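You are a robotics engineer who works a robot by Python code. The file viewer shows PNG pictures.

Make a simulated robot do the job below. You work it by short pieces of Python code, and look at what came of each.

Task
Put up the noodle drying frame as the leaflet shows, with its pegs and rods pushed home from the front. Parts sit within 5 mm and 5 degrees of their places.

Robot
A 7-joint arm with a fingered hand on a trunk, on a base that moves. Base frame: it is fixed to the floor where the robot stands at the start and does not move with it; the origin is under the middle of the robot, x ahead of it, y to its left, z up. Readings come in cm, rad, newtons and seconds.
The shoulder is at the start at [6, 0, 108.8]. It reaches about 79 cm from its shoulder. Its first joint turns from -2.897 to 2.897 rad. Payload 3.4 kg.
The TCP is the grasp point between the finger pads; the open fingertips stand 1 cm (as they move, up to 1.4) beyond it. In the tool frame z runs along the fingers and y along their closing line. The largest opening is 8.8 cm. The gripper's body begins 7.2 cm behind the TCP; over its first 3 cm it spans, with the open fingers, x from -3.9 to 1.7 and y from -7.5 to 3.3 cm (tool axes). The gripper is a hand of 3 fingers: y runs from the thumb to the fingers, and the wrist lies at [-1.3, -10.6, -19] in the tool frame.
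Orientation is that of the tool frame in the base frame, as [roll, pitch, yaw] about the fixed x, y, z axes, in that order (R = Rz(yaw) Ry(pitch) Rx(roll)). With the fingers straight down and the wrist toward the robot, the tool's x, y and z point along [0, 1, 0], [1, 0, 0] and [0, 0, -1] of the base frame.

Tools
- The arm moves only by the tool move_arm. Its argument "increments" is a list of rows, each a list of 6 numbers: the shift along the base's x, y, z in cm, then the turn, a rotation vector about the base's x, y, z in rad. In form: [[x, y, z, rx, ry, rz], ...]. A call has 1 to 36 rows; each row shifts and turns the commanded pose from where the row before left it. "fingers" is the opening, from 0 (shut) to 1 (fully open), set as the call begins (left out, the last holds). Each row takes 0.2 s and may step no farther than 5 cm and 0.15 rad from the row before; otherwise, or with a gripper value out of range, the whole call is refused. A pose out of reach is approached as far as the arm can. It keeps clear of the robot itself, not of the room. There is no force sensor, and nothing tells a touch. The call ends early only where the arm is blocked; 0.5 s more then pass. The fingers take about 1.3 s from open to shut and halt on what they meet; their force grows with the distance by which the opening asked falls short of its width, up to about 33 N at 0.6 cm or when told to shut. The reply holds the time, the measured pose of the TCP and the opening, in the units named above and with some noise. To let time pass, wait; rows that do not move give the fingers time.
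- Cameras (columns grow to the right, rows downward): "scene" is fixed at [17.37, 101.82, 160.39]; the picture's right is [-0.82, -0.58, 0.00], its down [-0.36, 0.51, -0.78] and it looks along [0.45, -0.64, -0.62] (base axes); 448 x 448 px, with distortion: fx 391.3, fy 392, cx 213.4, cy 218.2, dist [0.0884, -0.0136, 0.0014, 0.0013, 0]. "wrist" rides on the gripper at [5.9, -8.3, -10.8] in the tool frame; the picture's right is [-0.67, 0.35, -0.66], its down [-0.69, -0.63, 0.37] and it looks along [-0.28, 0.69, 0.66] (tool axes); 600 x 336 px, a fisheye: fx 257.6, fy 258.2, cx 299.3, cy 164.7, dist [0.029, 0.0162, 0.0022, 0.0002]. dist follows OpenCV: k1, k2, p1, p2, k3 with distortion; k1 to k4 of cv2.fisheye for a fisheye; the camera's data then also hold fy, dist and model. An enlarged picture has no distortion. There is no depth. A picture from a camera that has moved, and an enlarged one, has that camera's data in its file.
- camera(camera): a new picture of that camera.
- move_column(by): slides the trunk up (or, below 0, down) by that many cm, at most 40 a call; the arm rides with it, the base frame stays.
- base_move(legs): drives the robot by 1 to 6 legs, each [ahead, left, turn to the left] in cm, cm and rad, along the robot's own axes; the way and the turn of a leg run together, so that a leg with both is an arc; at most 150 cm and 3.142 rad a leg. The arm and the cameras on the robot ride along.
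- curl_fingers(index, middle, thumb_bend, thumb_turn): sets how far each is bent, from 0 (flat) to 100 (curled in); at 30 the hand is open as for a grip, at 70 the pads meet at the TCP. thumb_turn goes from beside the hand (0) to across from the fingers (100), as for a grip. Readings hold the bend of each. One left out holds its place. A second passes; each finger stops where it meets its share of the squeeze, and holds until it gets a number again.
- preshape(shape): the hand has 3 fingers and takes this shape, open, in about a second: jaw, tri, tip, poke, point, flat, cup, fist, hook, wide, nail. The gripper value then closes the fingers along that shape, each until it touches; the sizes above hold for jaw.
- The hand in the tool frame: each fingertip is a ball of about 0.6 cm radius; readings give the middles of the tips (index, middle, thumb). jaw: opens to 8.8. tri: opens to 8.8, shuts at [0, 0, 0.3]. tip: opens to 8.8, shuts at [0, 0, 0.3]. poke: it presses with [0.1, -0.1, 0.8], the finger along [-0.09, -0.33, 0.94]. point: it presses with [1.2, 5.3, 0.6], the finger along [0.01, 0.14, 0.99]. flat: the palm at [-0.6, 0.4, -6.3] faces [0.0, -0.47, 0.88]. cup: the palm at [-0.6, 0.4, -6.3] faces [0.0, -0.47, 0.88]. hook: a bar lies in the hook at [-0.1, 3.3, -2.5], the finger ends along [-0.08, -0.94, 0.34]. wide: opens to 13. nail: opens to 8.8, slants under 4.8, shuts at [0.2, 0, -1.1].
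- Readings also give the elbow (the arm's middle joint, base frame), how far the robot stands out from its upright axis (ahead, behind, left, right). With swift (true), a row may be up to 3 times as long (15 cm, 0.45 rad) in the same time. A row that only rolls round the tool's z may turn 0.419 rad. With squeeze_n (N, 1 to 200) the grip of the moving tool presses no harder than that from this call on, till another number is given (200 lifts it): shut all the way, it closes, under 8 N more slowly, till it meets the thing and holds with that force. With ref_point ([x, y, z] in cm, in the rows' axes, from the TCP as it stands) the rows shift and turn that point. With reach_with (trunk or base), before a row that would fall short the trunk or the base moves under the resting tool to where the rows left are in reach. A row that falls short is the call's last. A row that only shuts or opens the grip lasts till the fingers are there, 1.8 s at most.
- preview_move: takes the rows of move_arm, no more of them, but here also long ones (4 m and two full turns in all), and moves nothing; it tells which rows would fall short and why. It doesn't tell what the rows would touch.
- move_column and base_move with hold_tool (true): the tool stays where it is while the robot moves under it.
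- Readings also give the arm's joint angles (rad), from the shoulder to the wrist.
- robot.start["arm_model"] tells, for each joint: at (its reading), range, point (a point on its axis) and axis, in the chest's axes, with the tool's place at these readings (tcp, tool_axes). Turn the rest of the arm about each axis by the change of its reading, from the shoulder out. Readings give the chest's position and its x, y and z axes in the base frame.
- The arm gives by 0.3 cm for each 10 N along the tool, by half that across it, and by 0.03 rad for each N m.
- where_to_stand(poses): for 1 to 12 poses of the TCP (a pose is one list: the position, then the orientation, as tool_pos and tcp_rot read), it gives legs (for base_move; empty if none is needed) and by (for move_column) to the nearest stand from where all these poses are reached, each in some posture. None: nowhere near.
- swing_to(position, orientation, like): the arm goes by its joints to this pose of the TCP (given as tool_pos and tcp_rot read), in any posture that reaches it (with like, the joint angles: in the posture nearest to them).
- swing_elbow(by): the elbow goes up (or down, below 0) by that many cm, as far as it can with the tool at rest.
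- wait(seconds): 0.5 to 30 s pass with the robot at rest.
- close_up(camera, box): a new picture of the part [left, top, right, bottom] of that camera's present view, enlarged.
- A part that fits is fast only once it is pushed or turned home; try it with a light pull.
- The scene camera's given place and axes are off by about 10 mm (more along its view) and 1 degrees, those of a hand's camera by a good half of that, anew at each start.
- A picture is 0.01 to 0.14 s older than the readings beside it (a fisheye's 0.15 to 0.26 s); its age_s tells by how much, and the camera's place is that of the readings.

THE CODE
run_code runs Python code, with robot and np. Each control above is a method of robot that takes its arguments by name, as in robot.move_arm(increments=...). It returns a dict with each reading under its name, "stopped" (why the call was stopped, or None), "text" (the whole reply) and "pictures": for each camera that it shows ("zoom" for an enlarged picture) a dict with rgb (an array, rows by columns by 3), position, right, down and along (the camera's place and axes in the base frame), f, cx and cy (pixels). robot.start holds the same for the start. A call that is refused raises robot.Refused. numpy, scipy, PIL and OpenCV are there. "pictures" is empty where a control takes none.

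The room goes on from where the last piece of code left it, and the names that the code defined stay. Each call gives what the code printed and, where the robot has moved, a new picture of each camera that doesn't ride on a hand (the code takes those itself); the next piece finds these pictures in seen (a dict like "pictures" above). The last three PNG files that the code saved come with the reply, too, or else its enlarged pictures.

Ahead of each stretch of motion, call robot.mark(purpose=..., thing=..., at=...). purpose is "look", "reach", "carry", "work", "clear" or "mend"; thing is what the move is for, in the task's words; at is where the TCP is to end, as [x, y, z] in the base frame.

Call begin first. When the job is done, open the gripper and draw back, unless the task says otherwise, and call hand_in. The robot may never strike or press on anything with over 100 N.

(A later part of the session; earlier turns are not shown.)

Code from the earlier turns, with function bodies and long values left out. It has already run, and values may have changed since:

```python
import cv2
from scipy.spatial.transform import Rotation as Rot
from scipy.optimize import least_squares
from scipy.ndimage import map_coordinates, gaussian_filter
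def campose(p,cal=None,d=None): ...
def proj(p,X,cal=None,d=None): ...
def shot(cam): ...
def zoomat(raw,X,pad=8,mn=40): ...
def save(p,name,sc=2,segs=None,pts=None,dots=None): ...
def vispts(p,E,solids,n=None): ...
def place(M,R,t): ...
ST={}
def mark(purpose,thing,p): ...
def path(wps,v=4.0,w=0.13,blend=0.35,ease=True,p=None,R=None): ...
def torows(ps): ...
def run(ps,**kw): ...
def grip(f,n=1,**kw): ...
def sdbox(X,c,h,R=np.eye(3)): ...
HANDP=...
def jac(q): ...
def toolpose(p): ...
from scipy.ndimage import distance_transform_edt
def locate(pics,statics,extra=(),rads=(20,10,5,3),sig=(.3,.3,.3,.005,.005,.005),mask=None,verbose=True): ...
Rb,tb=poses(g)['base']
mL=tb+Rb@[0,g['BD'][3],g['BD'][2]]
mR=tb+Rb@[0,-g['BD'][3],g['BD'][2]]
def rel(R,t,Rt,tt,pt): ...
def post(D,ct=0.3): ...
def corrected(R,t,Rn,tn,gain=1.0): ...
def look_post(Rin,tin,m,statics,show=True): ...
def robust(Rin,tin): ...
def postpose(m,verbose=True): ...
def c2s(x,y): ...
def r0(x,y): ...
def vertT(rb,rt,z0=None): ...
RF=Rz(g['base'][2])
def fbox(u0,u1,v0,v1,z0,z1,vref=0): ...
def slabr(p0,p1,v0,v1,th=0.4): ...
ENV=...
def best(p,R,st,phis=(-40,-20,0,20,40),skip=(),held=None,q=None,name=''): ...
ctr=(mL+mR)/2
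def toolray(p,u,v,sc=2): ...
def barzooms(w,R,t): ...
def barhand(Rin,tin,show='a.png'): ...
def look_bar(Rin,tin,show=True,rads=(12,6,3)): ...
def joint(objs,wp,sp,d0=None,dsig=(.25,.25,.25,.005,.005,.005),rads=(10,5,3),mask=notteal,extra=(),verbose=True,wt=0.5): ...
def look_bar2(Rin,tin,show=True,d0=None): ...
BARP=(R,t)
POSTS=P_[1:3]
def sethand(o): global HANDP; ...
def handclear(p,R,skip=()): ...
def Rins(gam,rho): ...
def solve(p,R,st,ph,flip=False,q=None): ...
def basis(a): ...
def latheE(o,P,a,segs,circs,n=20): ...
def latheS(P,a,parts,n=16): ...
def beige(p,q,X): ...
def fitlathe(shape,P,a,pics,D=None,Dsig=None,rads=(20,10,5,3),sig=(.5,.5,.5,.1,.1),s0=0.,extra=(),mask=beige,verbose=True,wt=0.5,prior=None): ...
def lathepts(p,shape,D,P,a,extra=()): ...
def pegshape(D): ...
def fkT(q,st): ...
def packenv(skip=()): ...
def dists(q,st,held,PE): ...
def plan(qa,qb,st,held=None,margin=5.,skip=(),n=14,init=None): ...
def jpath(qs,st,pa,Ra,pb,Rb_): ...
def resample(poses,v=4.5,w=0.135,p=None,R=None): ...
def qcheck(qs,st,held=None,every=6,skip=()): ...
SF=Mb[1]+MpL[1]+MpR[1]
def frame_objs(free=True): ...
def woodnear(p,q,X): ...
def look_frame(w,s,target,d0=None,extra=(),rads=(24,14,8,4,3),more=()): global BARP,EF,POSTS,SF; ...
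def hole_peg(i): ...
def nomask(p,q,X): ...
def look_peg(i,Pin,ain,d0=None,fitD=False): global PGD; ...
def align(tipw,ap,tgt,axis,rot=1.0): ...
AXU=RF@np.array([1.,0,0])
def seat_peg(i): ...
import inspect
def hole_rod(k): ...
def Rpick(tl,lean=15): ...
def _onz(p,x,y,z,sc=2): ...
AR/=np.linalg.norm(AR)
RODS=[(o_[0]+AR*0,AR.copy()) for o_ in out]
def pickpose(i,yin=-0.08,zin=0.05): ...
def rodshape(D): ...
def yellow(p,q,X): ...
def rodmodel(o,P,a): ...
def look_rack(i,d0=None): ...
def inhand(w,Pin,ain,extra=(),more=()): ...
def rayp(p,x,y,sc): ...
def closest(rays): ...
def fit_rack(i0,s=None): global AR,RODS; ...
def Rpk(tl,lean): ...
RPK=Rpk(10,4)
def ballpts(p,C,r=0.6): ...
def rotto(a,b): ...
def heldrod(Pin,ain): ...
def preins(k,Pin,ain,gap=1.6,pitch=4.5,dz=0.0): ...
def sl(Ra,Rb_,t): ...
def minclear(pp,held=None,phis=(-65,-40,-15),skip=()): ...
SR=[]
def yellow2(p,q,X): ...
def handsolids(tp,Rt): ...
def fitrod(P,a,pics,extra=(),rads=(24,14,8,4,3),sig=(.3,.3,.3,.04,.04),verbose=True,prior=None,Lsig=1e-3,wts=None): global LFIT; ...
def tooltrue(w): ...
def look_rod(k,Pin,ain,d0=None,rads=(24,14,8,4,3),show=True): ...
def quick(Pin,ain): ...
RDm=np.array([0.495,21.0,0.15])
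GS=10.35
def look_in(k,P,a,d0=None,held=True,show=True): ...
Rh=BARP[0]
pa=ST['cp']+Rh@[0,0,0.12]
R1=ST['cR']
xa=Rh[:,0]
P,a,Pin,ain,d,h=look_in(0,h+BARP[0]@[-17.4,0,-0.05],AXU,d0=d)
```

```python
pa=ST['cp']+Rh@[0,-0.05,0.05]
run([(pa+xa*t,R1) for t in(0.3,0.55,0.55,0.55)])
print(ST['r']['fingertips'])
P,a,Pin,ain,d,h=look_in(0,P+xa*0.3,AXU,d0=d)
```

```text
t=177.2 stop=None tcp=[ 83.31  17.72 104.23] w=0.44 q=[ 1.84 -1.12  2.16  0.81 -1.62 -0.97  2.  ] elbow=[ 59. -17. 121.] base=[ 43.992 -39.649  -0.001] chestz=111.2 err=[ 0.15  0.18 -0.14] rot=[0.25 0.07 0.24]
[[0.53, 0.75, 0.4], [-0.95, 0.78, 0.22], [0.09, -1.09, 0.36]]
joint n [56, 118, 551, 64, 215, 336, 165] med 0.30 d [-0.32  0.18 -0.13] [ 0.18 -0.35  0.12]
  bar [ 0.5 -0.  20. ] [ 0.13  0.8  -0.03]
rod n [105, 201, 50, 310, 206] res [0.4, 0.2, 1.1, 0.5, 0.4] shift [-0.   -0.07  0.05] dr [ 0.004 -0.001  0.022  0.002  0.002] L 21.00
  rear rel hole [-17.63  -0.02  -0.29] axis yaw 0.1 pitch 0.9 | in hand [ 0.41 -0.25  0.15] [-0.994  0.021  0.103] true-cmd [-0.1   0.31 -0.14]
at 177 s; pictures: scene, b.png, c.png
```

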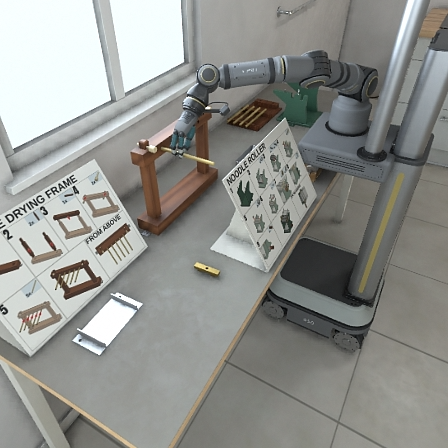

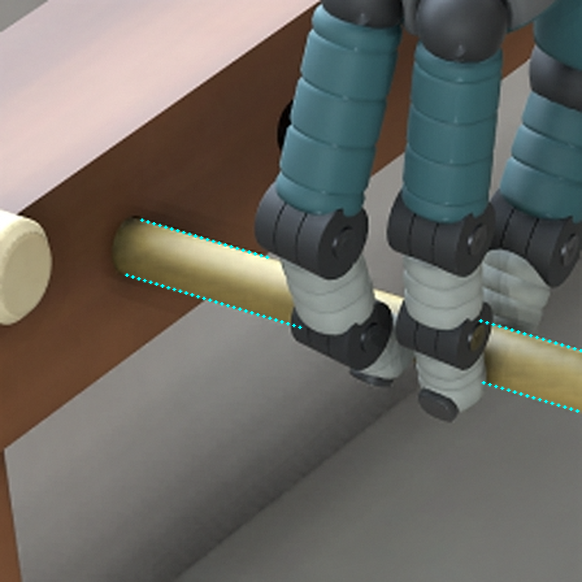

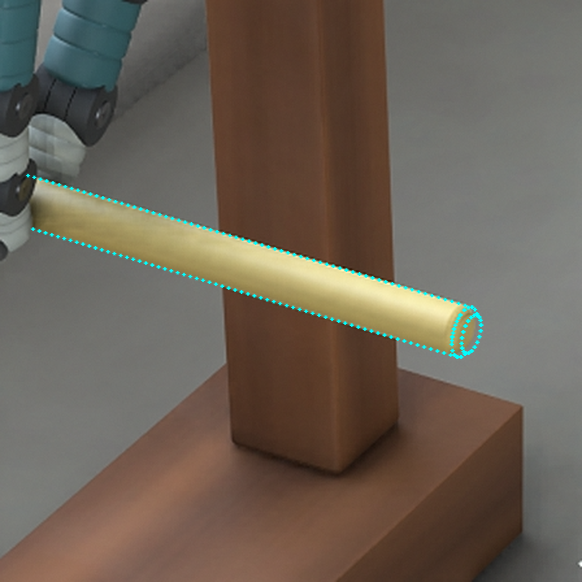

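```python
open('lib19.py','w').write('''
def set_rod(k,P,a):
    global SR
    PLACED[k]=(P,a);SR=sum([latheS(P_,a_,rodshape(RDm)[2]) for P_,a_ in PLACED.values()],[])
    h=hole_rod(k);ENV['rod%d'%k]=(h-AXU*9,[9,0.5,0.6],RF)
def plan_fetch(i):
    global RPK
    RPK=Rpk(10,4);pg=pickpose(i,yin=-0.1,zin=0.27);pre=pg-RPK[:,2]*3.2
    p_,R_=ST['cp'],ST['cR'];up=p_-R_[:,2]*4.2+[-0.8,0,0]
    wps=[(up,R_),(np.array([80.5,min(-14,up[1]-10),110.5]),sl(R_,RPK,0.12)),(np.array([0.5*(82+pre[0])-2,-38,104.]),sl(R_,RPK,0.6)),(pre-RPK[:,2]*6+[0,2.5,0],RPK),(pre,RPK)]
    pp=path(wps,v=4.7,w=0.14);pp+=[pp[-1]]*2;return pp,pg
''');exec(open('lib19.py').read());PLACED={}
mark('clear','rod',ST['cp']+[-1.2,0,4.2])
run([(ST['cp']-xa*0.4,R1)])
grip(0.22)
set_rod(0,P-xa*0.5,a);sethand(2.0)
b=fit_rack(1);print([r_[0].round(2) for r_ in RODS],AR)
pp,pg=plan_fetch(1);print(len(pp))
print(robot.preview_move(increments=torows(pp))['text'])
minclear(pp,phis=(-50,0,40))
```

```text
t=178.2 stop=None tcp=[ 83.01  17.79 104.26] w=0.43 q=[ 1.82 -1.1   2.16  0.84 -1.62 -0.96  1.99] elbow=[ 59. -17. 121.] base=[ 44.002 -39.65   -0.001] chestz=111.2 err=[ 0.25  0.25 -0.11] rot=[0.25 0.07 0.13]
t=179.5 stop=None tcp=[ 83.    17.8  104.26] w=2.06 q=[ 1.82 -1.1   2.16  0.84 -1.62 -0.96  1.99] elbow=[ 59. -17. 121.] base=[ 43.992 -39.649  -0.001] chestz=111.2 err=[ 0.24  0.26 -0.11] rot=[0.25 0.07 0.13]
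fit n [511] med 0.15 shift [-0.03  0.01 -0.  ] rot [0.   0.   0.06] sd [0.02 0.06 0.  ]
[array([ 91.33, -50.81,  80.5 ]), array([ 94.5, -50.9,  80.5]), array([ 97.71, -51.01,  80.5 ]), array([100.88, -51.05,  80.5 ]), array([104.09, -51.15,  80.5 ])] [-0.023 -1.    -0.   ]
23
every row is in reach
fingertips at the last pose, as now bent (base frame): [[101.0, -50.9, 83.8], [101.0, -52.4, 83.9], [97.9, -51.7, 83.4]]
no solution
no solution
no solution
no solution
no solution
no solution
no solution
no solution
no solution
[ 82.  17. 107.] (1.5, 'rod0', 'tip')
[ 81.  14. 109.] (3.6, 'rod0', 'tip')
[ 81.   9. 109.] (6.9, 'rod0', 'tip')
[ 81.   5. 109.] (7.1, 'topbar', 'tip')
[ 81.  -0. 110.] (7.3, 'topbar', 'tip')
[ 81.  -5. 110.] (5.9, 'pegR', 'tip')
[ 81.  -9. 110.] (5.1, 'pegR', 'tip')
[ 81. -14. 110.] (6.1, 'pegR', 'tip')
[ 82. -18. 109.] (8.5, 'topbar', 'tip')
[ 82. -23. 108.] (11.2, 'topbar', 'finger')
[ 83. -27. 107.] (14.1, 'topbar', 'finger')
[ 84. -32. 106.] (17.6, 'topbar', 'finger')
[ 86. -36. 104.] (18.7, 'sill', 'finger')
[ 87. -40. 102.] (17.2, 'sill', 'finger')
[ 88. -44. 100.] (15.9, 'sill', 'finger')
[ 89. -47.  97.] (15.5, 'sill', 'finger')
[ 90. -51.  95.] (12.5, 'tray', 'tip')
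[ 92. -55.  92.] (9.9, 'tray', 'tip')
[ 93. -58.  89.] (7.0, 'tray', 'tip')
[ 94. -60.  85.] (3.0, 'tray', 'tip')
[ 94. -61.  84.] (1.6, 'tray', 'tip')
[ 94. -61.  84.] (1.6, 'tray', 'tip')
[ 94. -61.  84.] (1.6, 'tray', 'tip')
at 180 s; pictures: scene, 1003_zoom.png
```

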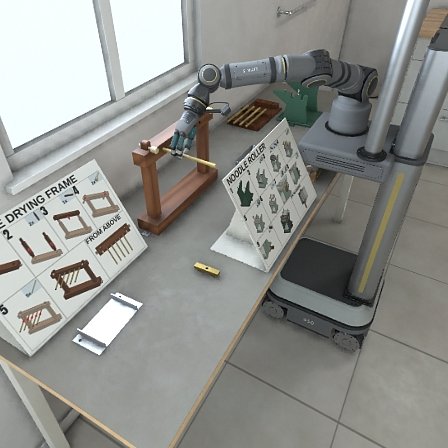

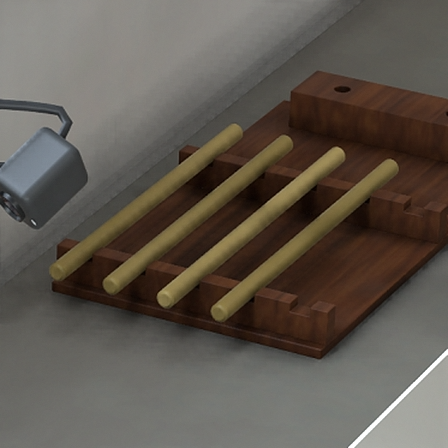

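```python
open('lib20.py','w').write('''
def look_rack(i,d0=None,show=True):
    w=shot('wrist');P,a=RODS[i];o=campose(w)[0];tp,Rt=toolpose(w)
    pics=[zoomat(w,[P+a*GS,P+a*(GS-5),P+a*(GS+4)],mn=120),zoomat(w,[P,P+a*3],mn=100),zoomat(w,[P+a*21,P+a*19],mn=90)]
    Ms=[rodmodel(o,*RODS[k]) for k in range(i,5)]
    d=locate(pics,Ms,extra=handsolids(tp,Rt),rads=(30,20,10,5,3),sig=(.3,.3,.3,.004,.004,.004),mask=yellow)
    for p in pics+[w]: p['d']=d
    tp,Rt=toolpose(w);g=P+a*GS
    print('  grip point in tool',(Rt.T@(g-tp)).round(2),'axis',(Rt.T@a).round(3),'true-cmd',(tp-ST['cp']).round(2))
    E=np.concatenate([m[0] for m in Ms]);S=sum([m[1] for m in Ms],[])
    if show: save(w,'a.png',1.4,pts=vispts(w,E,S))
    return tp,Rt,w
''');exec(open('lib20.py').read())
mark('reach','rod',pg)
run(pp)
tp,Rt,w=look_rack(1)
P0,a0_,_,_,d,h=(None,)*6
s=shot('scene');b=zoomat(s,[hole_rod(0),hole_rod(0)-AXU*18],mn=40);save(b,'b.png',1.8,pts=lathepts(b,rodshape,RDm,*PLACED[0],SF))
```

```text
t=185.0 stop=None tcp=[ 94.27 -60.86  83.97] w=2.10 q=[ 0.86  0.8   0.29  1.93 -0.78 -0.36  0.11] elbow=[ 64. -55. 127.] base=[ 43.992 -39.649  -0.001] chestz=111.2 err=[0.5  0.14 0.04] rot=[ 0.15 -0.1  -0.08]
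locate n [243, 244, 177] med 0.44 [-0.15 -0.23  0.01] [-0.19 -0.32  0.27]
  grip point in tool [ 0.   -0.54  3.51] axis [-0.998 -0.003  0.067] true-cmd [ 0.39 -0.02  0.12]
at 185 s; pictures: scene, a.png, b.png
```

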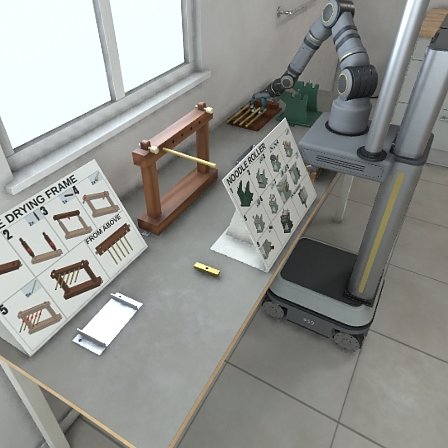

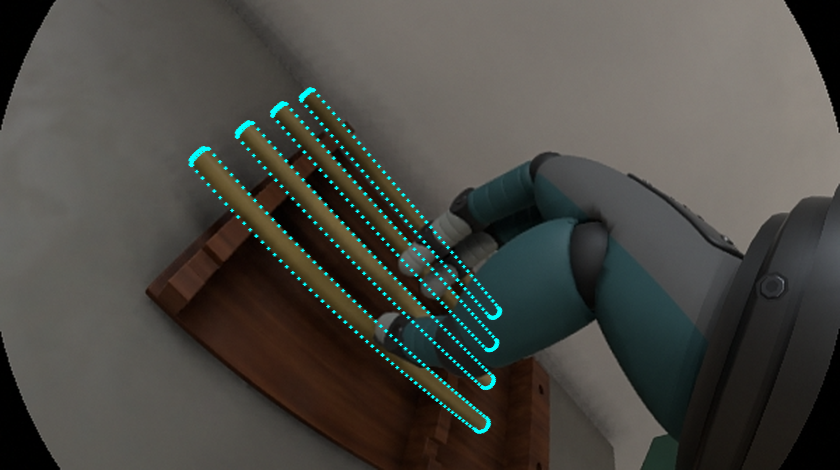

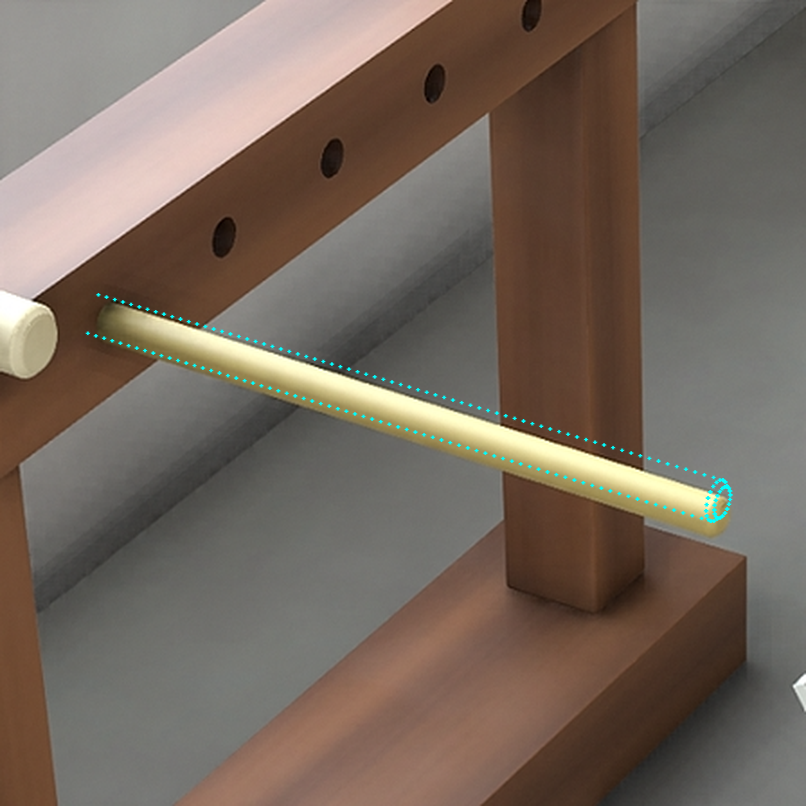

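```python
open('lib21.py','w').write('''
def scene_frame(s=None):
    global BARP,POSTS,SF,EF
    s=s or shot('scene')
    sp=[zoomat(s,[hole_rod(2)],mn=50),zoomat(s,[mL+[0,0,22]],mn=55),zoomat(s,[mR+[0,0,22]],mn=50)]
    objs=frame_objs();P_,d=joint(objs,[],sp,rads=(10,6,3),mask=woodnear,extra=SR,verbose=False)
    BARP=P_[0];POSTS=P_[1:3];Ms=[place(o['M'],*q) for o,q in zip(objs,P_)];EF=np.concatenate([m[0] for m in Ms]);SF=sum([m[1] for m in Ms],[])
    print('  bar',(Rb.T@(BARP[1]-ctr)).round(2),np.degrees(Rot.from_matrix(Rb.T@BARP[0]).as_rotvec()).round(2));return s
def check_rod(k,s,name=None):
    h=hole_rod(k);Rh=BARP[0];P=h+Rh@[-17.6,0,-0.35];a=(h-P)/np.linalg.norm(h-P)
    pics=[zoomat(s,[h,P+a*9],mn=30),zoomat(s,[P,P+a*8],mn=36)]
    others=sum([latheS(P_,a_,rodshape(RDm)[2]) for j,(P_,a_) in PLACED.items() if j!=k],[])
    def prior(P,a): e=(h-P)-a*((h-P)@a);return np.r_[e/0.004,(Rh.T@a)[1]/0.002]
    P,a=fitrod(P,a,pics,extra=SF+others,rads=(16,10,6,3),prior=prior,sig=(.5,.15,.15,.02,.02),verbose=False)
    al=Rh.T@a;print('  rod',k,'rear rel hole',(Rh.T@(P-h)).round(2),'pitch %.1f'%np.degrees(al[2]))
    if name: save(pics[1],name,1.3,pts=lathepts(pics[1],rodshape,RDm,P,a,SF+others))
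    set_rod(k,P,a)
def descend(i,tp):
    off=tp-ST['cp'];pc=pickpose(i,yin=-0.1,zin=0.27)-off;z=RPK[:,2]
    run([(pc-z*2.1,RPK),(pc-z*0.9,RPK),(pc-z*0.2,RPK),(pc,RPK),(pc,RPK),(pc,RPK)])
    return look_rack(i)
''');exec(open('lib21.py').read())
s=scene_frame();check_rod(0,s,'c.png')
tp,Rt,w=descend(1,tp);print(ST['r']['fingertips'])
```

```text
bar [-0.03  0.01 19.99] [0.05 0.22 0.04]
  rod 0 rear rel hole [-17.58   0.01  -0.54] pitch 1.7
t=186.6 stop=None tcp=[ 94.27 -61.03  80.64] w=2.10 q=[ 0.82  0.91  0.23  1.87 -0.73 -0.42  0.05] elbow=[ 66. -56. 125.] base=[ 43.992 -39.649  -0.001] chestz=111.2 err=[ 0.35  0.18 -0.02] rot=[ 0.21 -0.22  0.1 ]
locate n [176, 203, 77] med 0.35 [-0.02  0.1  -0.01] [-0.11 -0.44  0.2 ]
  grip point in tool [-0.18  0.02  0.12] axis [-0.998 -0.002  0.068] true-cmd [ 0.31  0.15 -0.06]
[[0.54, 1.63, 0.24], [-1.02, 1.51, 0.31], [0.04, -1.7, 0.25]]
at 187 s; pictures: scene, c.png, a.png
```

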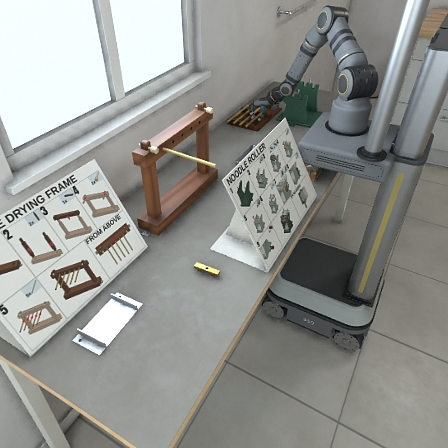

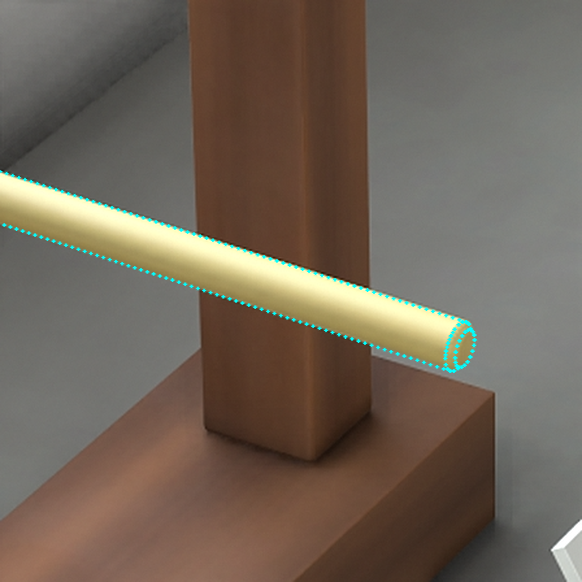

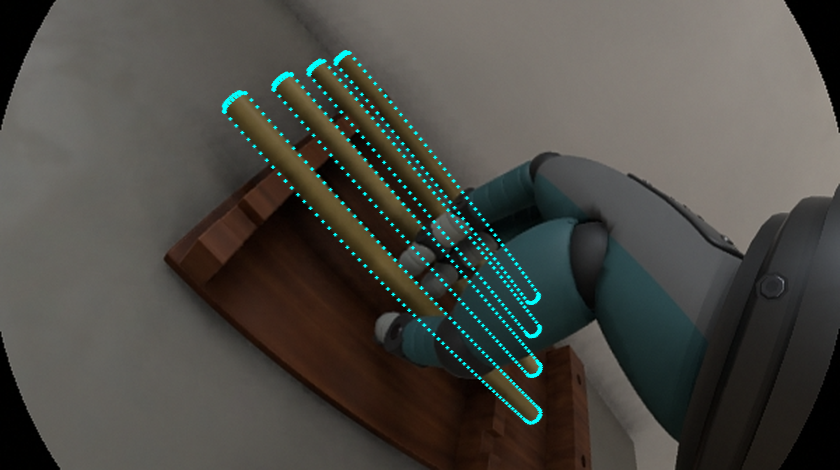

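```python
open('lib22.py','w').write('''
def close_rod(i,tp,Rt):
    g=Rt.T@(RODS[i][0]+RODS[i][1]*GS-tp);e=np.array([0,g[1]+0.1,g[2]-0.31])
    if np.linalg.norm(e)>0.1: run([(ST['cp']+RPK@e,RPK)])
    grip(0.0,squeeze_n=5);print(ST['r']['fingertips'],ST['r']['bend'])
    w=shot('wrist');tp,Rt=toolpose(w);ain=RPK.T@AR;Pin=np.array([g[0],-0.2,0.28])-ain*GS
    P,a=tp+Rt@Pin,Rt@ain;HS=handsolids(tp,Rt)
    pics=[zoomat(w,[P+a*21,P+a*17],pad=14,mn=60),zoomat(w,[P+a*(GS-1),P+a*(GS-6)],mn=110),zoomat(w,[P,P+a*3],mn=90)]
    P,a=fitrod(P,a,pics,extra=HS,rads=(16,10,6,3));Pin,ain=Rt.T@(P-tp),Rt.T@a;print('  in hand',(Pin+ain*GS).round(2),ain.round(3))
    save(w,'a.png',1.4,pts=lathepts(w,rodshape,RDm,P,a));s=shot('scene');save(zoomat(s,[tp],mn=24),'b.png',1.3)
    return Pin,ain
def plan_carry(k,Pin,ain):
    pre,Rp=preins(k,Pin,ain,gap=1.3,dz=0.2,pitch=3.5);p_,R_=ST['cp'],ST['cR']
    wps=[(p_+[0,0,2.2],R_),(np.array([min(p_[0]-1,97),-53,90.]),sl(R_,Rp,0.1)),(np.array([79.5,-33,108.]),sl(R_,Rp,0.65)),(np.array([74.8,min(-12,pre[1]-14),111.3]),sl(R_,Rp,0.97)),(pre+[-1.5,-4.5,3.8 if k<4 else 5.0],Rp),(pre,Rp)]
    pp=path(wps,v=4.6,w=0.14);pp+=[pp[-1]]*2;return pp,pre
''');exec(open('lib22.py').read())
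Pin,ain=close_rod(1,tp,Rt)
sethand(1.0);pp,pre=plan_carry(1,Pin,ain);print(len(pp))
print(robot.preview_move(increments=torows(pp))['text'])
def hclear(pp,held=None):
    out=[]
    for p,R in pp:
        S=np.r_[HANDP,[[-1.3,-10.6,-19,6.2]]] if held is None else np.r_[HANDP,[[-1.3,-10.6,-19,6.2]],held];X=S[:,:3]@R.T+p
        out.append(min((round(float((sdbox(X,*b_)-S[:,3]).min()),1),k_) for k_,b_ in ENV.items()))
    print(' '.join('%s:%.1f'%(k_,c_) for c_,k_ in out))
hclear(pp,heldrod(Pin,ain))
```

```text
t=187.4 stop=None tcp=[ 94.41 -60.97  80.74] w=2.10 q=[ 0.82  0.9   0.24  1.88 -0.73 -0.41  0.05] elbow=[ 66. -56. 125.] base=[ 43.992 -39.649  -0.001] chestz=111.2 err=[ 0.4   0.23 -0.13] rot=[ 0.21 -0.22  0.1 ]
t=189.0 stop=None tcp=[ 94.42 -60.96  80.72] w=0.41 q=[ 0.82  0.9   0.24  1.88 -0.73 -0.41  0.05] elbow=[ 66. -56. 125.] base=[ 43.992 -39.649  -0.001] chestz=111.2 err=[ 0.42  0.24 -0.15] rot=[ 0.21 -0.22  0.1 ]
[[0.41, 0.76, 0.27], [-0.93, 0.85, 0.38], [-0.05, -0.95, 0.34]] [69.0, 67.0, 68.0, 100.0]
rod n [289, 242, 199] res [0.1, 0.1, 0.2] shift [ 0.06 -0.04 -0.06] dr [0.003 0.008 0.007] L 21.00
  in hand [-0.21 -0.15  0.36] [-0.998 -0.008  0.059]
23
every row is in reach
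fingertips at the last pose, as now bent (base frame): [[75.4, 21.2, 105.0], [76.7, 21.3, 104.9], [75.9, 19.4, 104.7]]
tray:1.0 tray:4.0 g1h:5.4 g1h:8.0 g1h:11.3 hopper:14.7 hopper:17.4 rleaf:16.4 rleaf:13.0 rleaf:10.0 rleaf:7.4 rleaf:5.5 rleaf:5.4 rleaf:5.8 pegR:3.3 pegR:2.1 topbar:4.0 topbar:3.6 topbar:2.9 topbar:1.5 rleaf:0.9 rleaf:0.9 rleaf:0.9
at 189 s; pictures: scene, a.png, b.png
```

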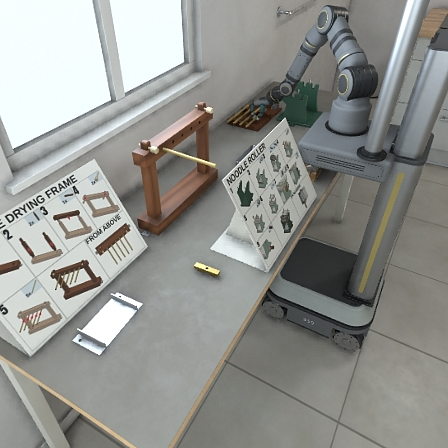

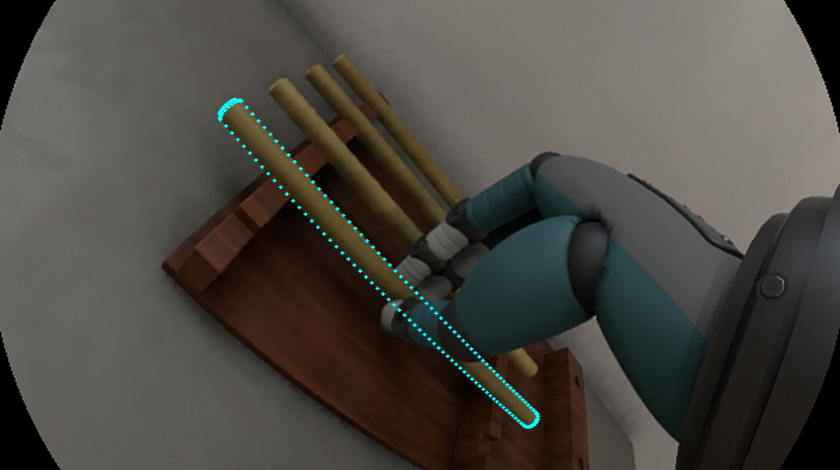

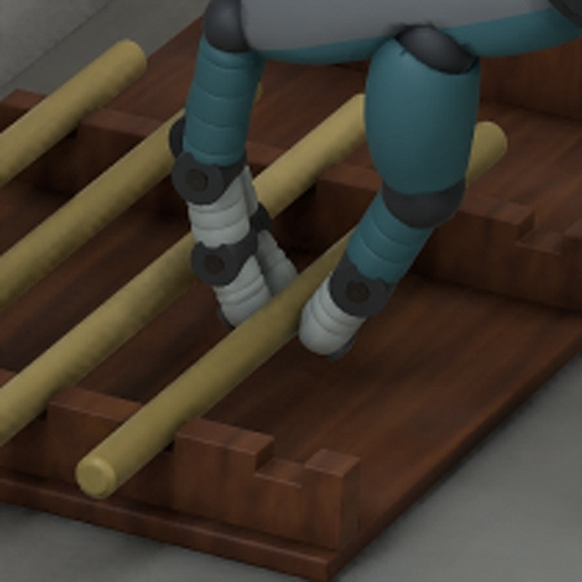

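```python
mark('carry','rod',pre)
run(pp);print(ST['r']['fingertips'])
P,a,Pin,ain,d,h,tipw=look_rod(1,Pin,ain)
```

```text
t=194.8 stop=None tcp=[ 77.14  12.84 105.19] w=0.39 q=[-0.27  0.91  1.11  1.34 -0.55  0.57 -0.34] elbow=[ 70. -31. 126.] base=[ 43.992 -39.649  -0.001] chestz=111.0 err=[-0.04 -0.   -0.06] rot=[ 0.08  0.14 -0.08]
[[0.41, 0.76, 0.27], [-1.02, 0.82, 0.33], [-0.05, -0.95, 0.34]]
joint n [46, 86, 621, 58, 188, 326, 294] med 0.22 d [-0.33  0.31 -0.11] [-0.04 -0.23  0.01]
  bar [-0.01 -0.   19.99] [ 0.07 -0.06  0.03]
rod n [100, 129, 80, 129, 168] res [1.5, 1.1, 1.2, 0.2, 0.1] shift [-0.01 -0.01  0.07] dr [ 0.02   0.005 -0.014 -0.004  0.004] L 21.00
  tip rel hole [-1.65  0.41 -0.2 ] rear [-22.55  -0.19   1.74] axis yaw 1.6 pitch -5.3 | in hand [-0.2  -0.15  0.29] [-0.996  0.017  0.09 ] true-cmd [-0.31  0.11 -0.2 ]
at 195 s; pictures: scene, a.png, b.png, c.png
```

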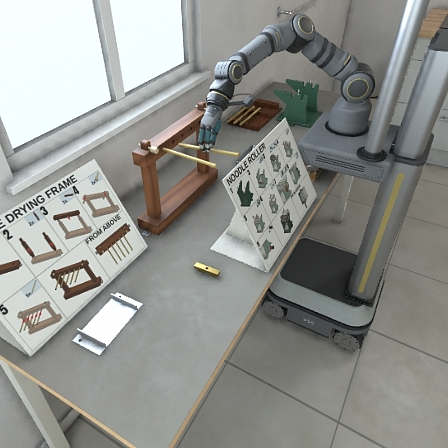

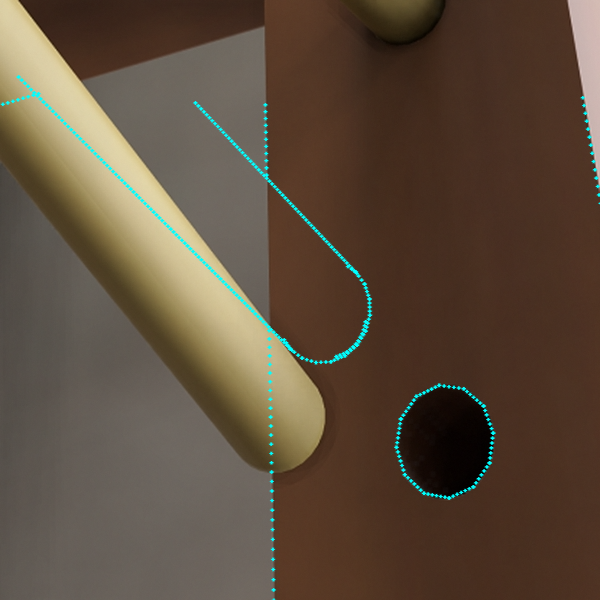

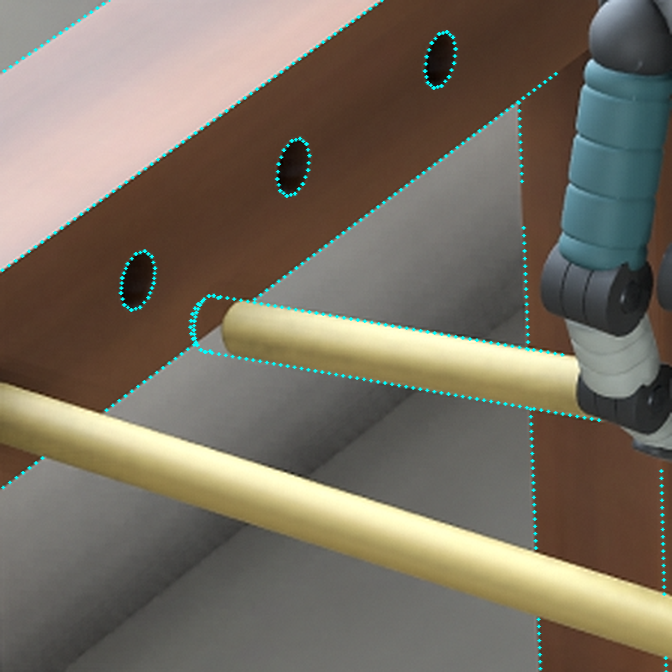

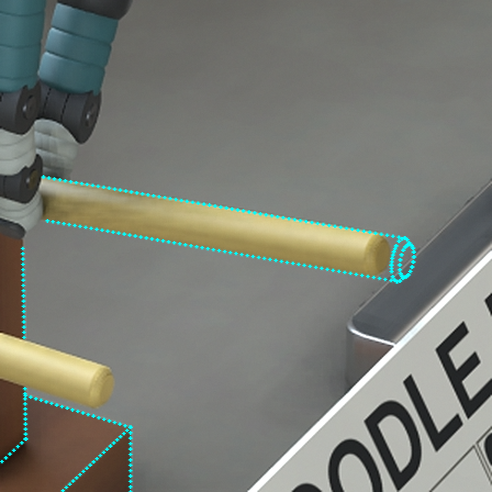

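```python
open('lib23.py','w').write('''
def coarse_rod(w,sc,Pin,ain,HS):
    tp,Rt=toolpose(w);g=Pin+ain*GS;DT=[]
    for p in(w,sc):
        yellow2(p,np.zeros((1,2)),None);m=p['_ym'];DT.append(distance_transform_edt(m)-0.3*np.minimum(distance_transform_edt(~m),6))
    ts=np.r_[np.linspace(-10.1,-2.5,12),np.linspace(6.5,10.3,10)];best_=[]
    for dy in np.arange(-.2,.201,.0125):
        for dz in np.arange(-.2,.201,.0125):
            an=ain+[0,dy,dz];an/=np.linalg.norm(an);X=tp+(g+ts[:,None]*an)@Rt.T;s_=0
            for p,D in zip((w,sc),DT):
                q=proj(p,X);s_+=map_coordinates(D,[q[:,1],q[:,0]],order=1,mode='nearest').mean()/(p['f']*0.5/np.linalg.norm(campose(p)[0]-tp))
            best_.append((s_-0.3*(dy*dy+dz*dz),an))
    s_,an=max(best_,key=lambda t:t[0]);return g-an*GS,an
def look_rod(k,Pin,ain,d0=None,rads=(20,14,8,4,3),show=True):
    w=shot('wrist');s=shot('scene');w['d']=d0
    tp,Rt=toolpose(w);L=RDm[1]
    d,wp,sp=look_frame(w,s,hole_rod(k),d0,extra=SR+handsolids(tp,Rt));h=hole_rod(k)
    tp,Rt=toolpose(w);HS=handsolids(tp,Rt);P,a=tp+Rt@Pin,Rt@ain
    Pin,ain=coarse_rod(w,zoomat(s,[P,P+a*L],pad=8),Pin,ain,HS);P,a=tp+Rt@Pin,Rt@ain
    wa=zoomat(w,[h,P+a*L,P+a*17],pad=14,mn=60);wb=zoomat(w,[P+a*(GS-1),P+a*(GS-6)],mn=110);wc=zoomat(w,[P,P+a*3],mn=90)
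    for p in(wa,wb,wc): p['d']=d
    sa=zoomat(s,[h,P+a*L,P+a*14],mn=30);sb=zoomat(s,[P,P+a*8],mn=40)
    P,a=fitrod(P,a,[wa,wb,wc,sa,sb],extra=SF+SR+HS,rads=rads,Lsig=0.01)
    Rh=BARP[0];tipw=P+a*LFIT;al=Rh.T@a
    Pin,ain=Rt.T@(P-tp),Rt.T@a;th=Rh.T@(tipw-h);rr=Rh.T@(P-h)
    print('  tip rel hole',th.round(2),'rear',rr.round(2),'axis yaw %.1f pitch %.1f'%(np.degrees(al[1]),np.degrees(al[2])),'| in hand',(Pin+ain*GS).round(2),ain.round(3),'true-cmd',(tp-ST['cp']).round(2))
    So=SF+SR+HS+latheS(P,a,rodshape(RDm)[2]);D_=[RDm[0],LFIT,RDm[2]]
    if show:
        for p,n,sc in((wa,'a.png',0.9),(sa,'b.png',1.3),(sb,'c.png',1.0)): save(p,n,sc,pts=np.r_[vispts(p,EF,So),lathepts(p,rodshape,D_,P,a,SF+SR+HS)])
    return P,a,Pin,ain,d,h,tipw
''');exec(open('lib23.py').read())
P,a,Pin,ain,d,h,tipw=look_rod(1,Pin,ain,d0=d)
w=shot('wrist');w['d']=d;tp,Rt=toolpose(w);C=tp+np.array(ST['r']['fingertips'])@Rt.T;c_=zoomat(w,C,pad=18,mn=80);c_['d']=d
save(c_,'c.png',1.2,pts=lathepts(c_,rodshape,RDm,P,a))
```

```text
joint n [41, 37, 600, 0, 187, 320, 271] med 0.19 d [-0.32  0.27 -0.12] [ 0.01 -0.22  0.04]
  bar [-0.01 -0.03 19.99] [ 0.01 -0.01 -0.02]
rod n [325, 301, 217, 138, 184] res [0.1, 0.1, 0.1, 0.2, 0.2] shift [ 0.08 -0.07 -0.06] dr [ 0.003  0.002  0.001  0.003 -0.002] L 21.00
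  tip rel hole [-1.64 -0.56 -0.77] rear [-22.4    0.58   2.17] axis yaw -3.1 pitch -8.0 | in hand [-0.28 -0.22  0.33] [-0.99  -0.074  0.123] true-cmd [-0.3   0.08 -0.2 ]
at 195 s; pictures: a.png, b.png, c.png
```

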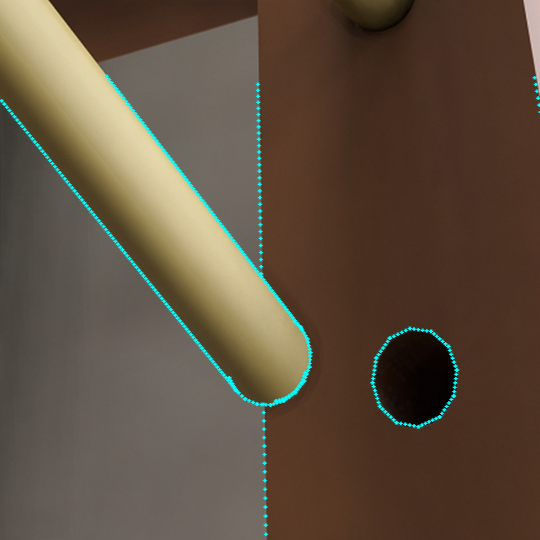

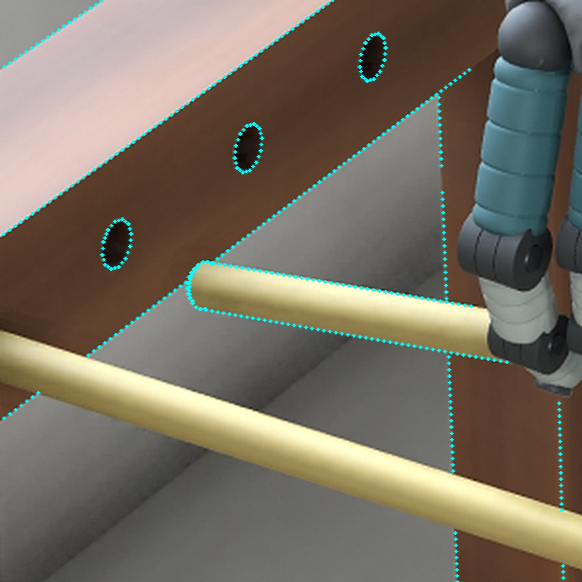

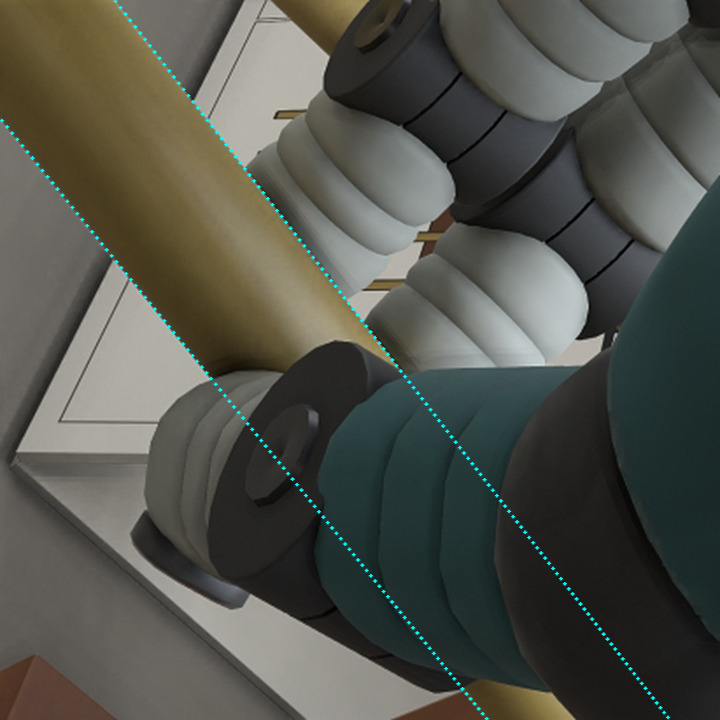

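```python
open('lib24.py','w').write('''
def to_mouth(k,tipw,a,h,gap=0.3):
    Rh=BARP[0];p1,R1=align(tipw,a,h+Rh@[-gap,0,0.0],Rh[:,0])
    run(path([(p1,R1)],v=0.9,w=0.06)+[(p1,R1)]*2)
''');exec(open('lib24.py').read())
mark('work','rod',hole_rod(1)-AXU*7)
to_mouth(1,tipw,a,h)
P,a,Pin,ain,d,h,tipw=look_rod(1,Pin,ain,d0=d)
```

```text
t=196.1 stop=None tcp=[ 78.54  12.81 104.49] w=0.39 q=[-0.29  0.9   1.08  1.36 -0.62  0.52 -0.41] elbow=[ 70. -31. 126.] base=[ 43.992 -39.649  -0.001] chestz=111.0 err=[ 0.23  0.01 -0.03] rot=[ 0.17 -0.04  0.13]
joint n [35, 45, 580, 0, 187, 326, 257] med 0.18 d [-0.25  0.02 -0.13] [ 0.34 -0.15  0.18]
  bar [-0.03  0.01 20.  ] [0.03 0.08 0.02]
rod n [355, 296, 223, 162, 184] res [0.2, 0.1, 0.1, 0.2, 0.1] shift [-0.01  0.07 -0.06] dr [0.008 0.006 0.005 0.007 0.002] L 21.01
  tip rel hole [ 0.01 -0.03  0.04] rear [-21.    -0.08  -0.05] axis yaw 0.1 pitch 0.2 | in hand [-0.26 -0.16  0.41] [-0.99  -0.075  0.123] true-cmd [ 0.02 -0.05 -0.15]
at 196 s; pictures: scene, a.png, b.png, c.png
```

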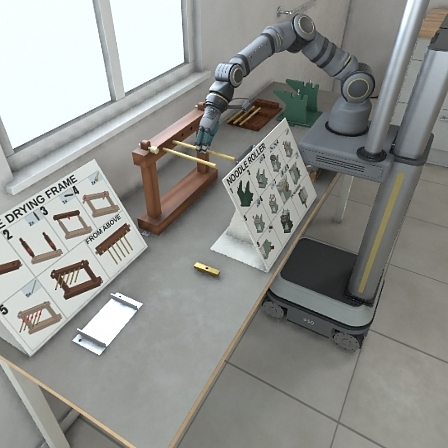

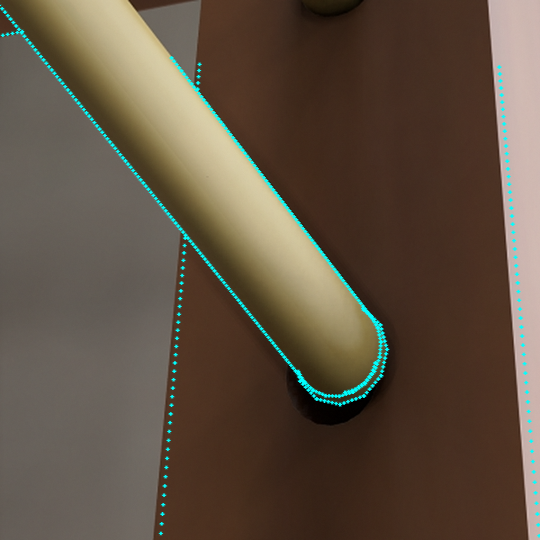

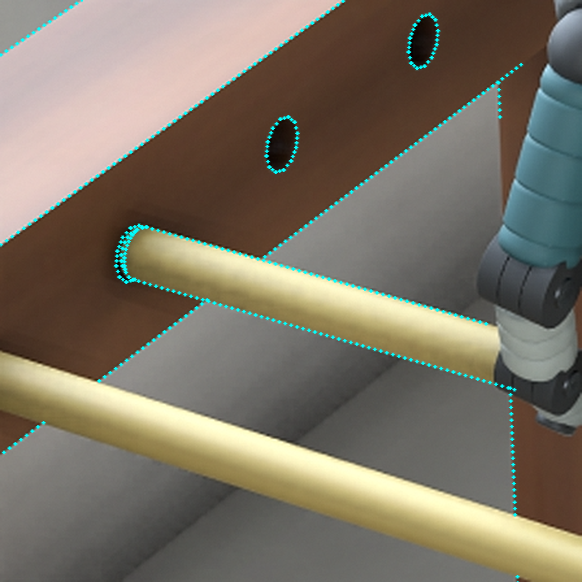

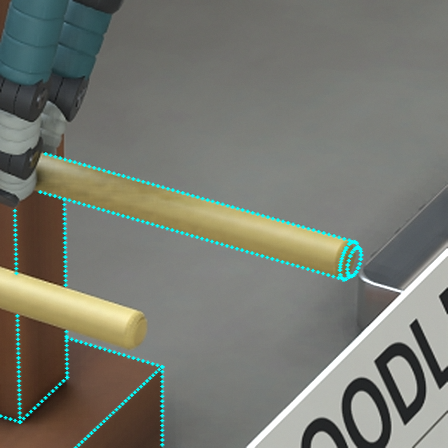

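```python
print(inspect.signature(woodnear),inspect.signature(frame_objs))
open('lib25.py','w').write('''
def notrod(p,q,X):
    if '_nr' not in p:
        yellow2(p,np.zeros((1,2)),None);m=cv2.morphologyEx(p['_ym'].astype(np.uint8),cv2.MORPH_OPEN,np.ones((5,5),np.uint8))
        p['_nr']=cv2.dilate(m,np.ones((17,17),np.uint8))==0
    return p['_nr'][np.clip(q[:,1].astype(int),0,p['rgb'].shape[0]-1),np.clip(q[:,0].astype(int),0,p['rgb'].shape[1]-1)]&woodnear(p,q,X)
def look_frame2(w,s,k,d0=None,extra=(),rod=None):
    global BARP,POSTS,SF,EF
    w['d']=np.zeros(6) if d0 is None else d0;target=hole_rod(k)
    H_,W_=w['rgb'].shape[:2];wp=[zoomat(w,[target],mn=50),zoomat(w,[target],mn=130)]
    for X in [mR+[0,0,1],mL+[0,0,1],mL+[0,0,25],mR+[0,0,25],mL+[0,0,12],mR+[0,0,12]]+[hole_rod(j) for j in range(k+1,5)]:
        q=proj(w,X)[0];o,Rc=campose(w)
        if 30<q[0]<W_-60 and 10<q[1]<H_-4 and (X-o)@Rc[:,2]>3 and np.linalg.norm(X-target)>4: wp.append(zoomat(w,[X],mn=70))
    sp=[zoomat(s,[target],mn=36),zoomat(s,[mL+[0,0,22]],mn=55),zoomat(s,[mR+[0,0,22]],mn=50)]
    def ex():
        tp,Rt=toolpose(w);return list(extra)+handsolids(tp,Rt)+([] if rod is None else latheS(tp+Rt@rod[0],Rt@rod[1],rodshape([0.58,21.05,0.1])[2]))
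    _,d=joint(frame_objs(False),wp,[],d0=w['d'],rads=(24,14),mask=notrod,extra=ex(),verbose=False);w['d']=d
    objs=frame_objs();P_,d=joint(objs,wp,sp,d0=d,rads=(10,5,3),mask=notrod,extra=ex());w['d']=d
    BARP=P_[0];POSTS=P_[1:3];Ms=[place(o['M'],*q) for o,q in zip(objs,P_)];EF=np.concatenate([m[0] for m in Ms]);SF=sum([m[1] for m in Ms],[])
    print('  bar',(Rb.T@(BARP[1]-ctr)).round(2),np.degrees(Rot.from_matrix(Rb.T@BARP[0]).as_rotvec()).round(2))
    return d,wp,sp
def look_rod(k,Pin,ain,d0=None,rads=(20,14,8,4,3),show=True):
    w=shot('wrist');s=shot('scene');w['d']=d0;L=RDm[1]
    tp,Rt=toolpose(w);HS=handsolids(tp,Rt);P,a=tp+Rt@Pin,Rt@ain
    Pin,ain=coarse_rod(w,zoomat(s,[P,P+a*L],pad=8),Pin,ain,HS)
    d,wp,sp=look_frame2(w,s,k,d0,extra=SR,rod=(Pin,ain));h=hole_rod(k)
    tp,Rt=toolpose(w);HS=handsolids(tp,Rt);P,a=tp+Rt@Pin,Rt@ain
    wa=zoomat(w,[h,P+a*L,P+a*17],pad=14,mn=60);wb=zoomat(w,[P+a*(GS-1),P+a*(GS-6)],mn=110);wc=zoomat(w,[P,P+a*3],mn=90)
    for p in(wa,wb,wc): p['d']=d
    sa=zoomat(s,[h,P+a*L,P+a*14],mn=30);sb=zoomat(s,[P,P+a*8],mn=40)
    P,a=fitrod(P,a,[wa,wb,wc,sa,sb],extra=SF+SR+HS,rads=rads,Lsig=0.01)
    Rh=BARP[0];tipw=P+a*LFIT;al=Rh.T@a
    Pin,ain=Rt.T@(P-tp),Rt.T@a;th=Rh.T@(tipw-h);rr=Rh.T@(P-h)
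    print('  tip rel hole',th.round(2),'rear',rr.round(2),'axis yaw %.1f pitch %.1f'%(np.degrees(al[1]),np.degrees(al[2])),'| in hand',(Pin+ain*GS).round(2),ain.round(3),'true-cmd',(tp-ST['cp']).round(2))
    So=SF+SR+HS+latheS(P,a,rodshape(RDm)[2]);D_=[RDm[0],LFIT,RDm[2]]
    if show:
        for p,n,sc in((wa,'a.png',1.0),(sa,'b.png',1.3)): save(p,n,sc,pts=np.r_[vispts(p,EF,So),lathepts(p,rodshape,D_,P,a,SF+SR+HS)])
        save(w,'c.png',1.3,pts=vispts(w,EF,So))
    return P,a,Pin,ain,d,h,tipw
''');exec(open('lib25.py').read())
P,a,Pin,ain,d,h,tipw=look_rod(1,Pin,ain,d0=np.array([-0.32,0.27,-0.12,0,-0.004,0.0007]))
```

```text
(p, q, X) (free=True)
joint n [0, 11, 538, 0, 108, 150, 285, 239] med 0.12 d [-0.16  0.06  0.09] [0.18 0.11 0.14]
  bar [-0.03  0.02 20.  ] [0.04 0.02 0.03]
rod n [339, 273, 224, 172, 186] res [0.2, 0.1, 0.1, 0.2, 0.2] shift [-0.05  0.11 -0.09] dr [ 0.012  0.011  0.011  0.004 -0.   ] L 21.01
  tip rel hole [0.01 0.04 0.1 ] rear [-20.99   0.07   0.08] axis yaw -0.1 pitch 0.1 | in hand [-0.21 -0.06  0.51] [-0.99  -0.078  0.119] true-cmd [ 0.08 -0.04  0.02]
at 196 s; pictures: a.png, b.png, c.png
```

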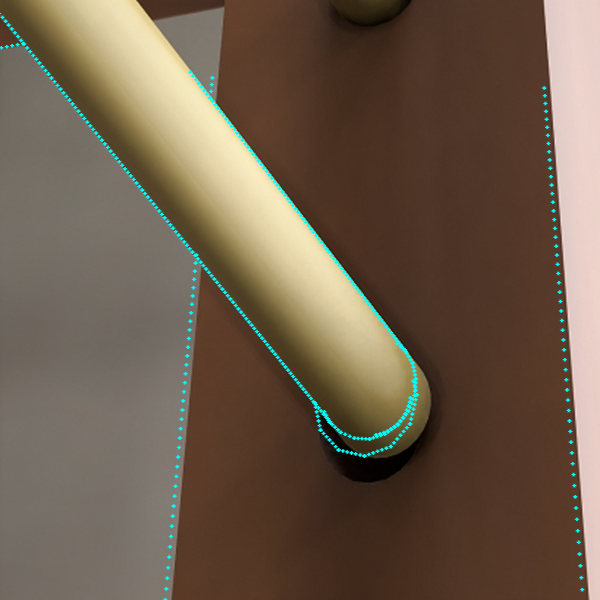

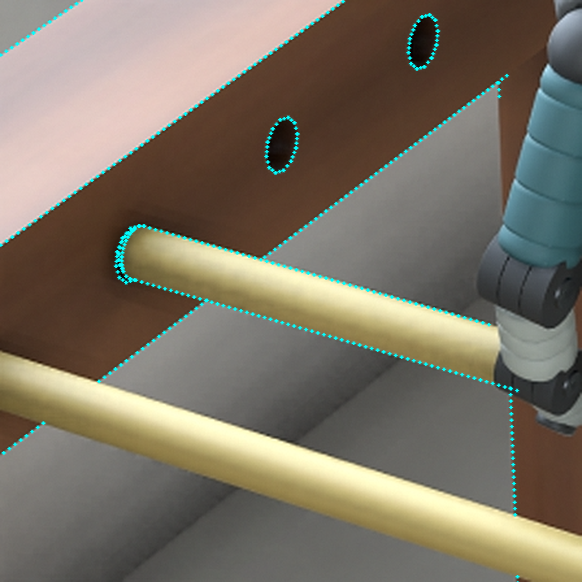

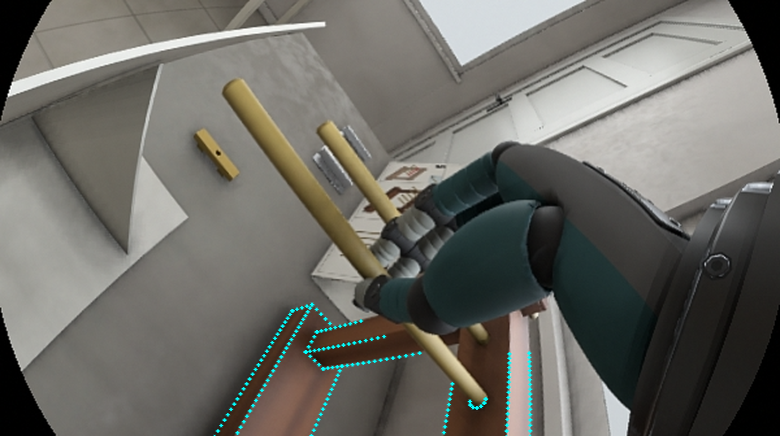

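```python
_frame_objs=frame_objs if '_frame_objs' not in globals() else _frame_objs
open('lib26.py','w').write('''
def subdiv(E,L=3.5):
    out=[]
    for a,b in E:
        n=max(1,int(np.ceil(np.linalg.norm(b-a)/L)));X=np.linspace(a,b,n+1);out+=[(X[i],X[i+1]) for i in range(n)]
    return np.array(out)
def frame_objs(free=True):
    O=_frame_objs(free)
    for o in O: o['M']=(subdiv(o['M'][0]),o['M'][1])
    return O
def hole_shift(p,h,rad=0.535):
    """offset (bar y,z) of the dark hole seen in picture p from the model hole"""
    im=cv2.GaussianBlur(p['rgb'],(5,5),0).astype(float);V=im[...,0];yellow2(p,np.zeros((1,2)),None)
    ym=cv2.morphologyEx(p['_ym'].astype(np.uint8),cv2.MORPH_OPEN,np.ones((7,7),np.uint8));yd=cv2.dilate(ym,np.ones((13,13),np.uint8))>0
    Rh=BARP[0];t=np.linspace(0,2*np.pi,72,endpoint=False);D=np.outer(np.cos(t),Rh[:,1])+np.outer(np.sin(t),Rh[:,2]);off=np.zeros(2)
    for rng in(0.35,0.15,0.08):
        c=h+Rh[:,1:]@off;rs=np.linspace(rad-rng,rad+rng,41);pts=[]
        for dv in D:
            q=proj(p,c+rs[:,None]*dv);v=map_coordinates(V,[q[:,1],q[:,0]],order=1,mode='nearest');y=map_coordinates(yd.astype(float),[q[:,1],q[:,0]],order=0,mode='nearest')>0
            g=np.gradient(v)/(rs[1]-rs[0]);g[y]=0;j=g.argmax()
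            if 1<j<39 and g[j]>250 and not y[max(0,j-2):j+3].any(): pts.append(Rh[:,1:].T@(c+rs[j]*dv-h))
        if len(pts)<12: return None
        pts=np.array(pts);s=least_squares(lambda o:np.r_[np.linalg.norm(pts-o,axis=1)-rad],off,loss='cauchy',f_scale=0.02);off=s.x
    print('  hole seen at',off.round(2),'n',len(pts),'med %.3f'%np.median(abs(s.fun)));return off
''');exec(open('lib26.py').read())
src=open('lib25.py').read().replace("    P,a=fitrod(P,a,[wa,wb,wc,sa,sb]","""    off=hole_shift(wa,h)
    if off is not None:
        d=d.copy();d[:3]-=BARP[0][:,1:]@off
        for p in(w,wa,wb,wc): p['d']=d
        tp,Rt=toolpose(w);HS=handsolids(tp,Rt);P,a=tp+Rt@Pin,Rt@ain
    P,a=fitrod(P,a,[wa,wb,wc,sa,sb]""");open('lib25.py','w').write(src);exec(src)
P,a,Pin,ain,d,h,tipw=look_rod(1,np.array([-0.28,-0.22,0.33])-ain*GS,ain,d0=np.array([-0.32,0.27,-0.12,0,-0.004,0.0007]))
```

```text
joint n [178, 131, 410, 0, 107, 151, 290, 234] med 0.15 d [-0.2   0.07 -0.  ] [ 0.17 -0.05  0.22]
  bar [ 0.    0.02 19.99] [ 0.1  -0.28  0.05]
  hole seen at [-0.17  0.01] n 32 med 0.002
rod n [356, 297, 224, 171, 189] res [0.2, 0.1, 0.1, 0.5, 0.1] shift [ 0.    0.04 -0.04] dr [ 0.006  0.004  0.004 -0.002  0.001] L 21.01
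  tip rel hole [0.02 0.11 0.16] rear [-20.98   0.11   0.21] axis yaw 0.0 pitch -0.1 | in hand [-0.27 -0.19  0.37] [-0.99  -0.077  0.121] true-cmd [ 0.05  0.15 -0.07]
at 196 s; pictures: a.png, b.png, c.png
```

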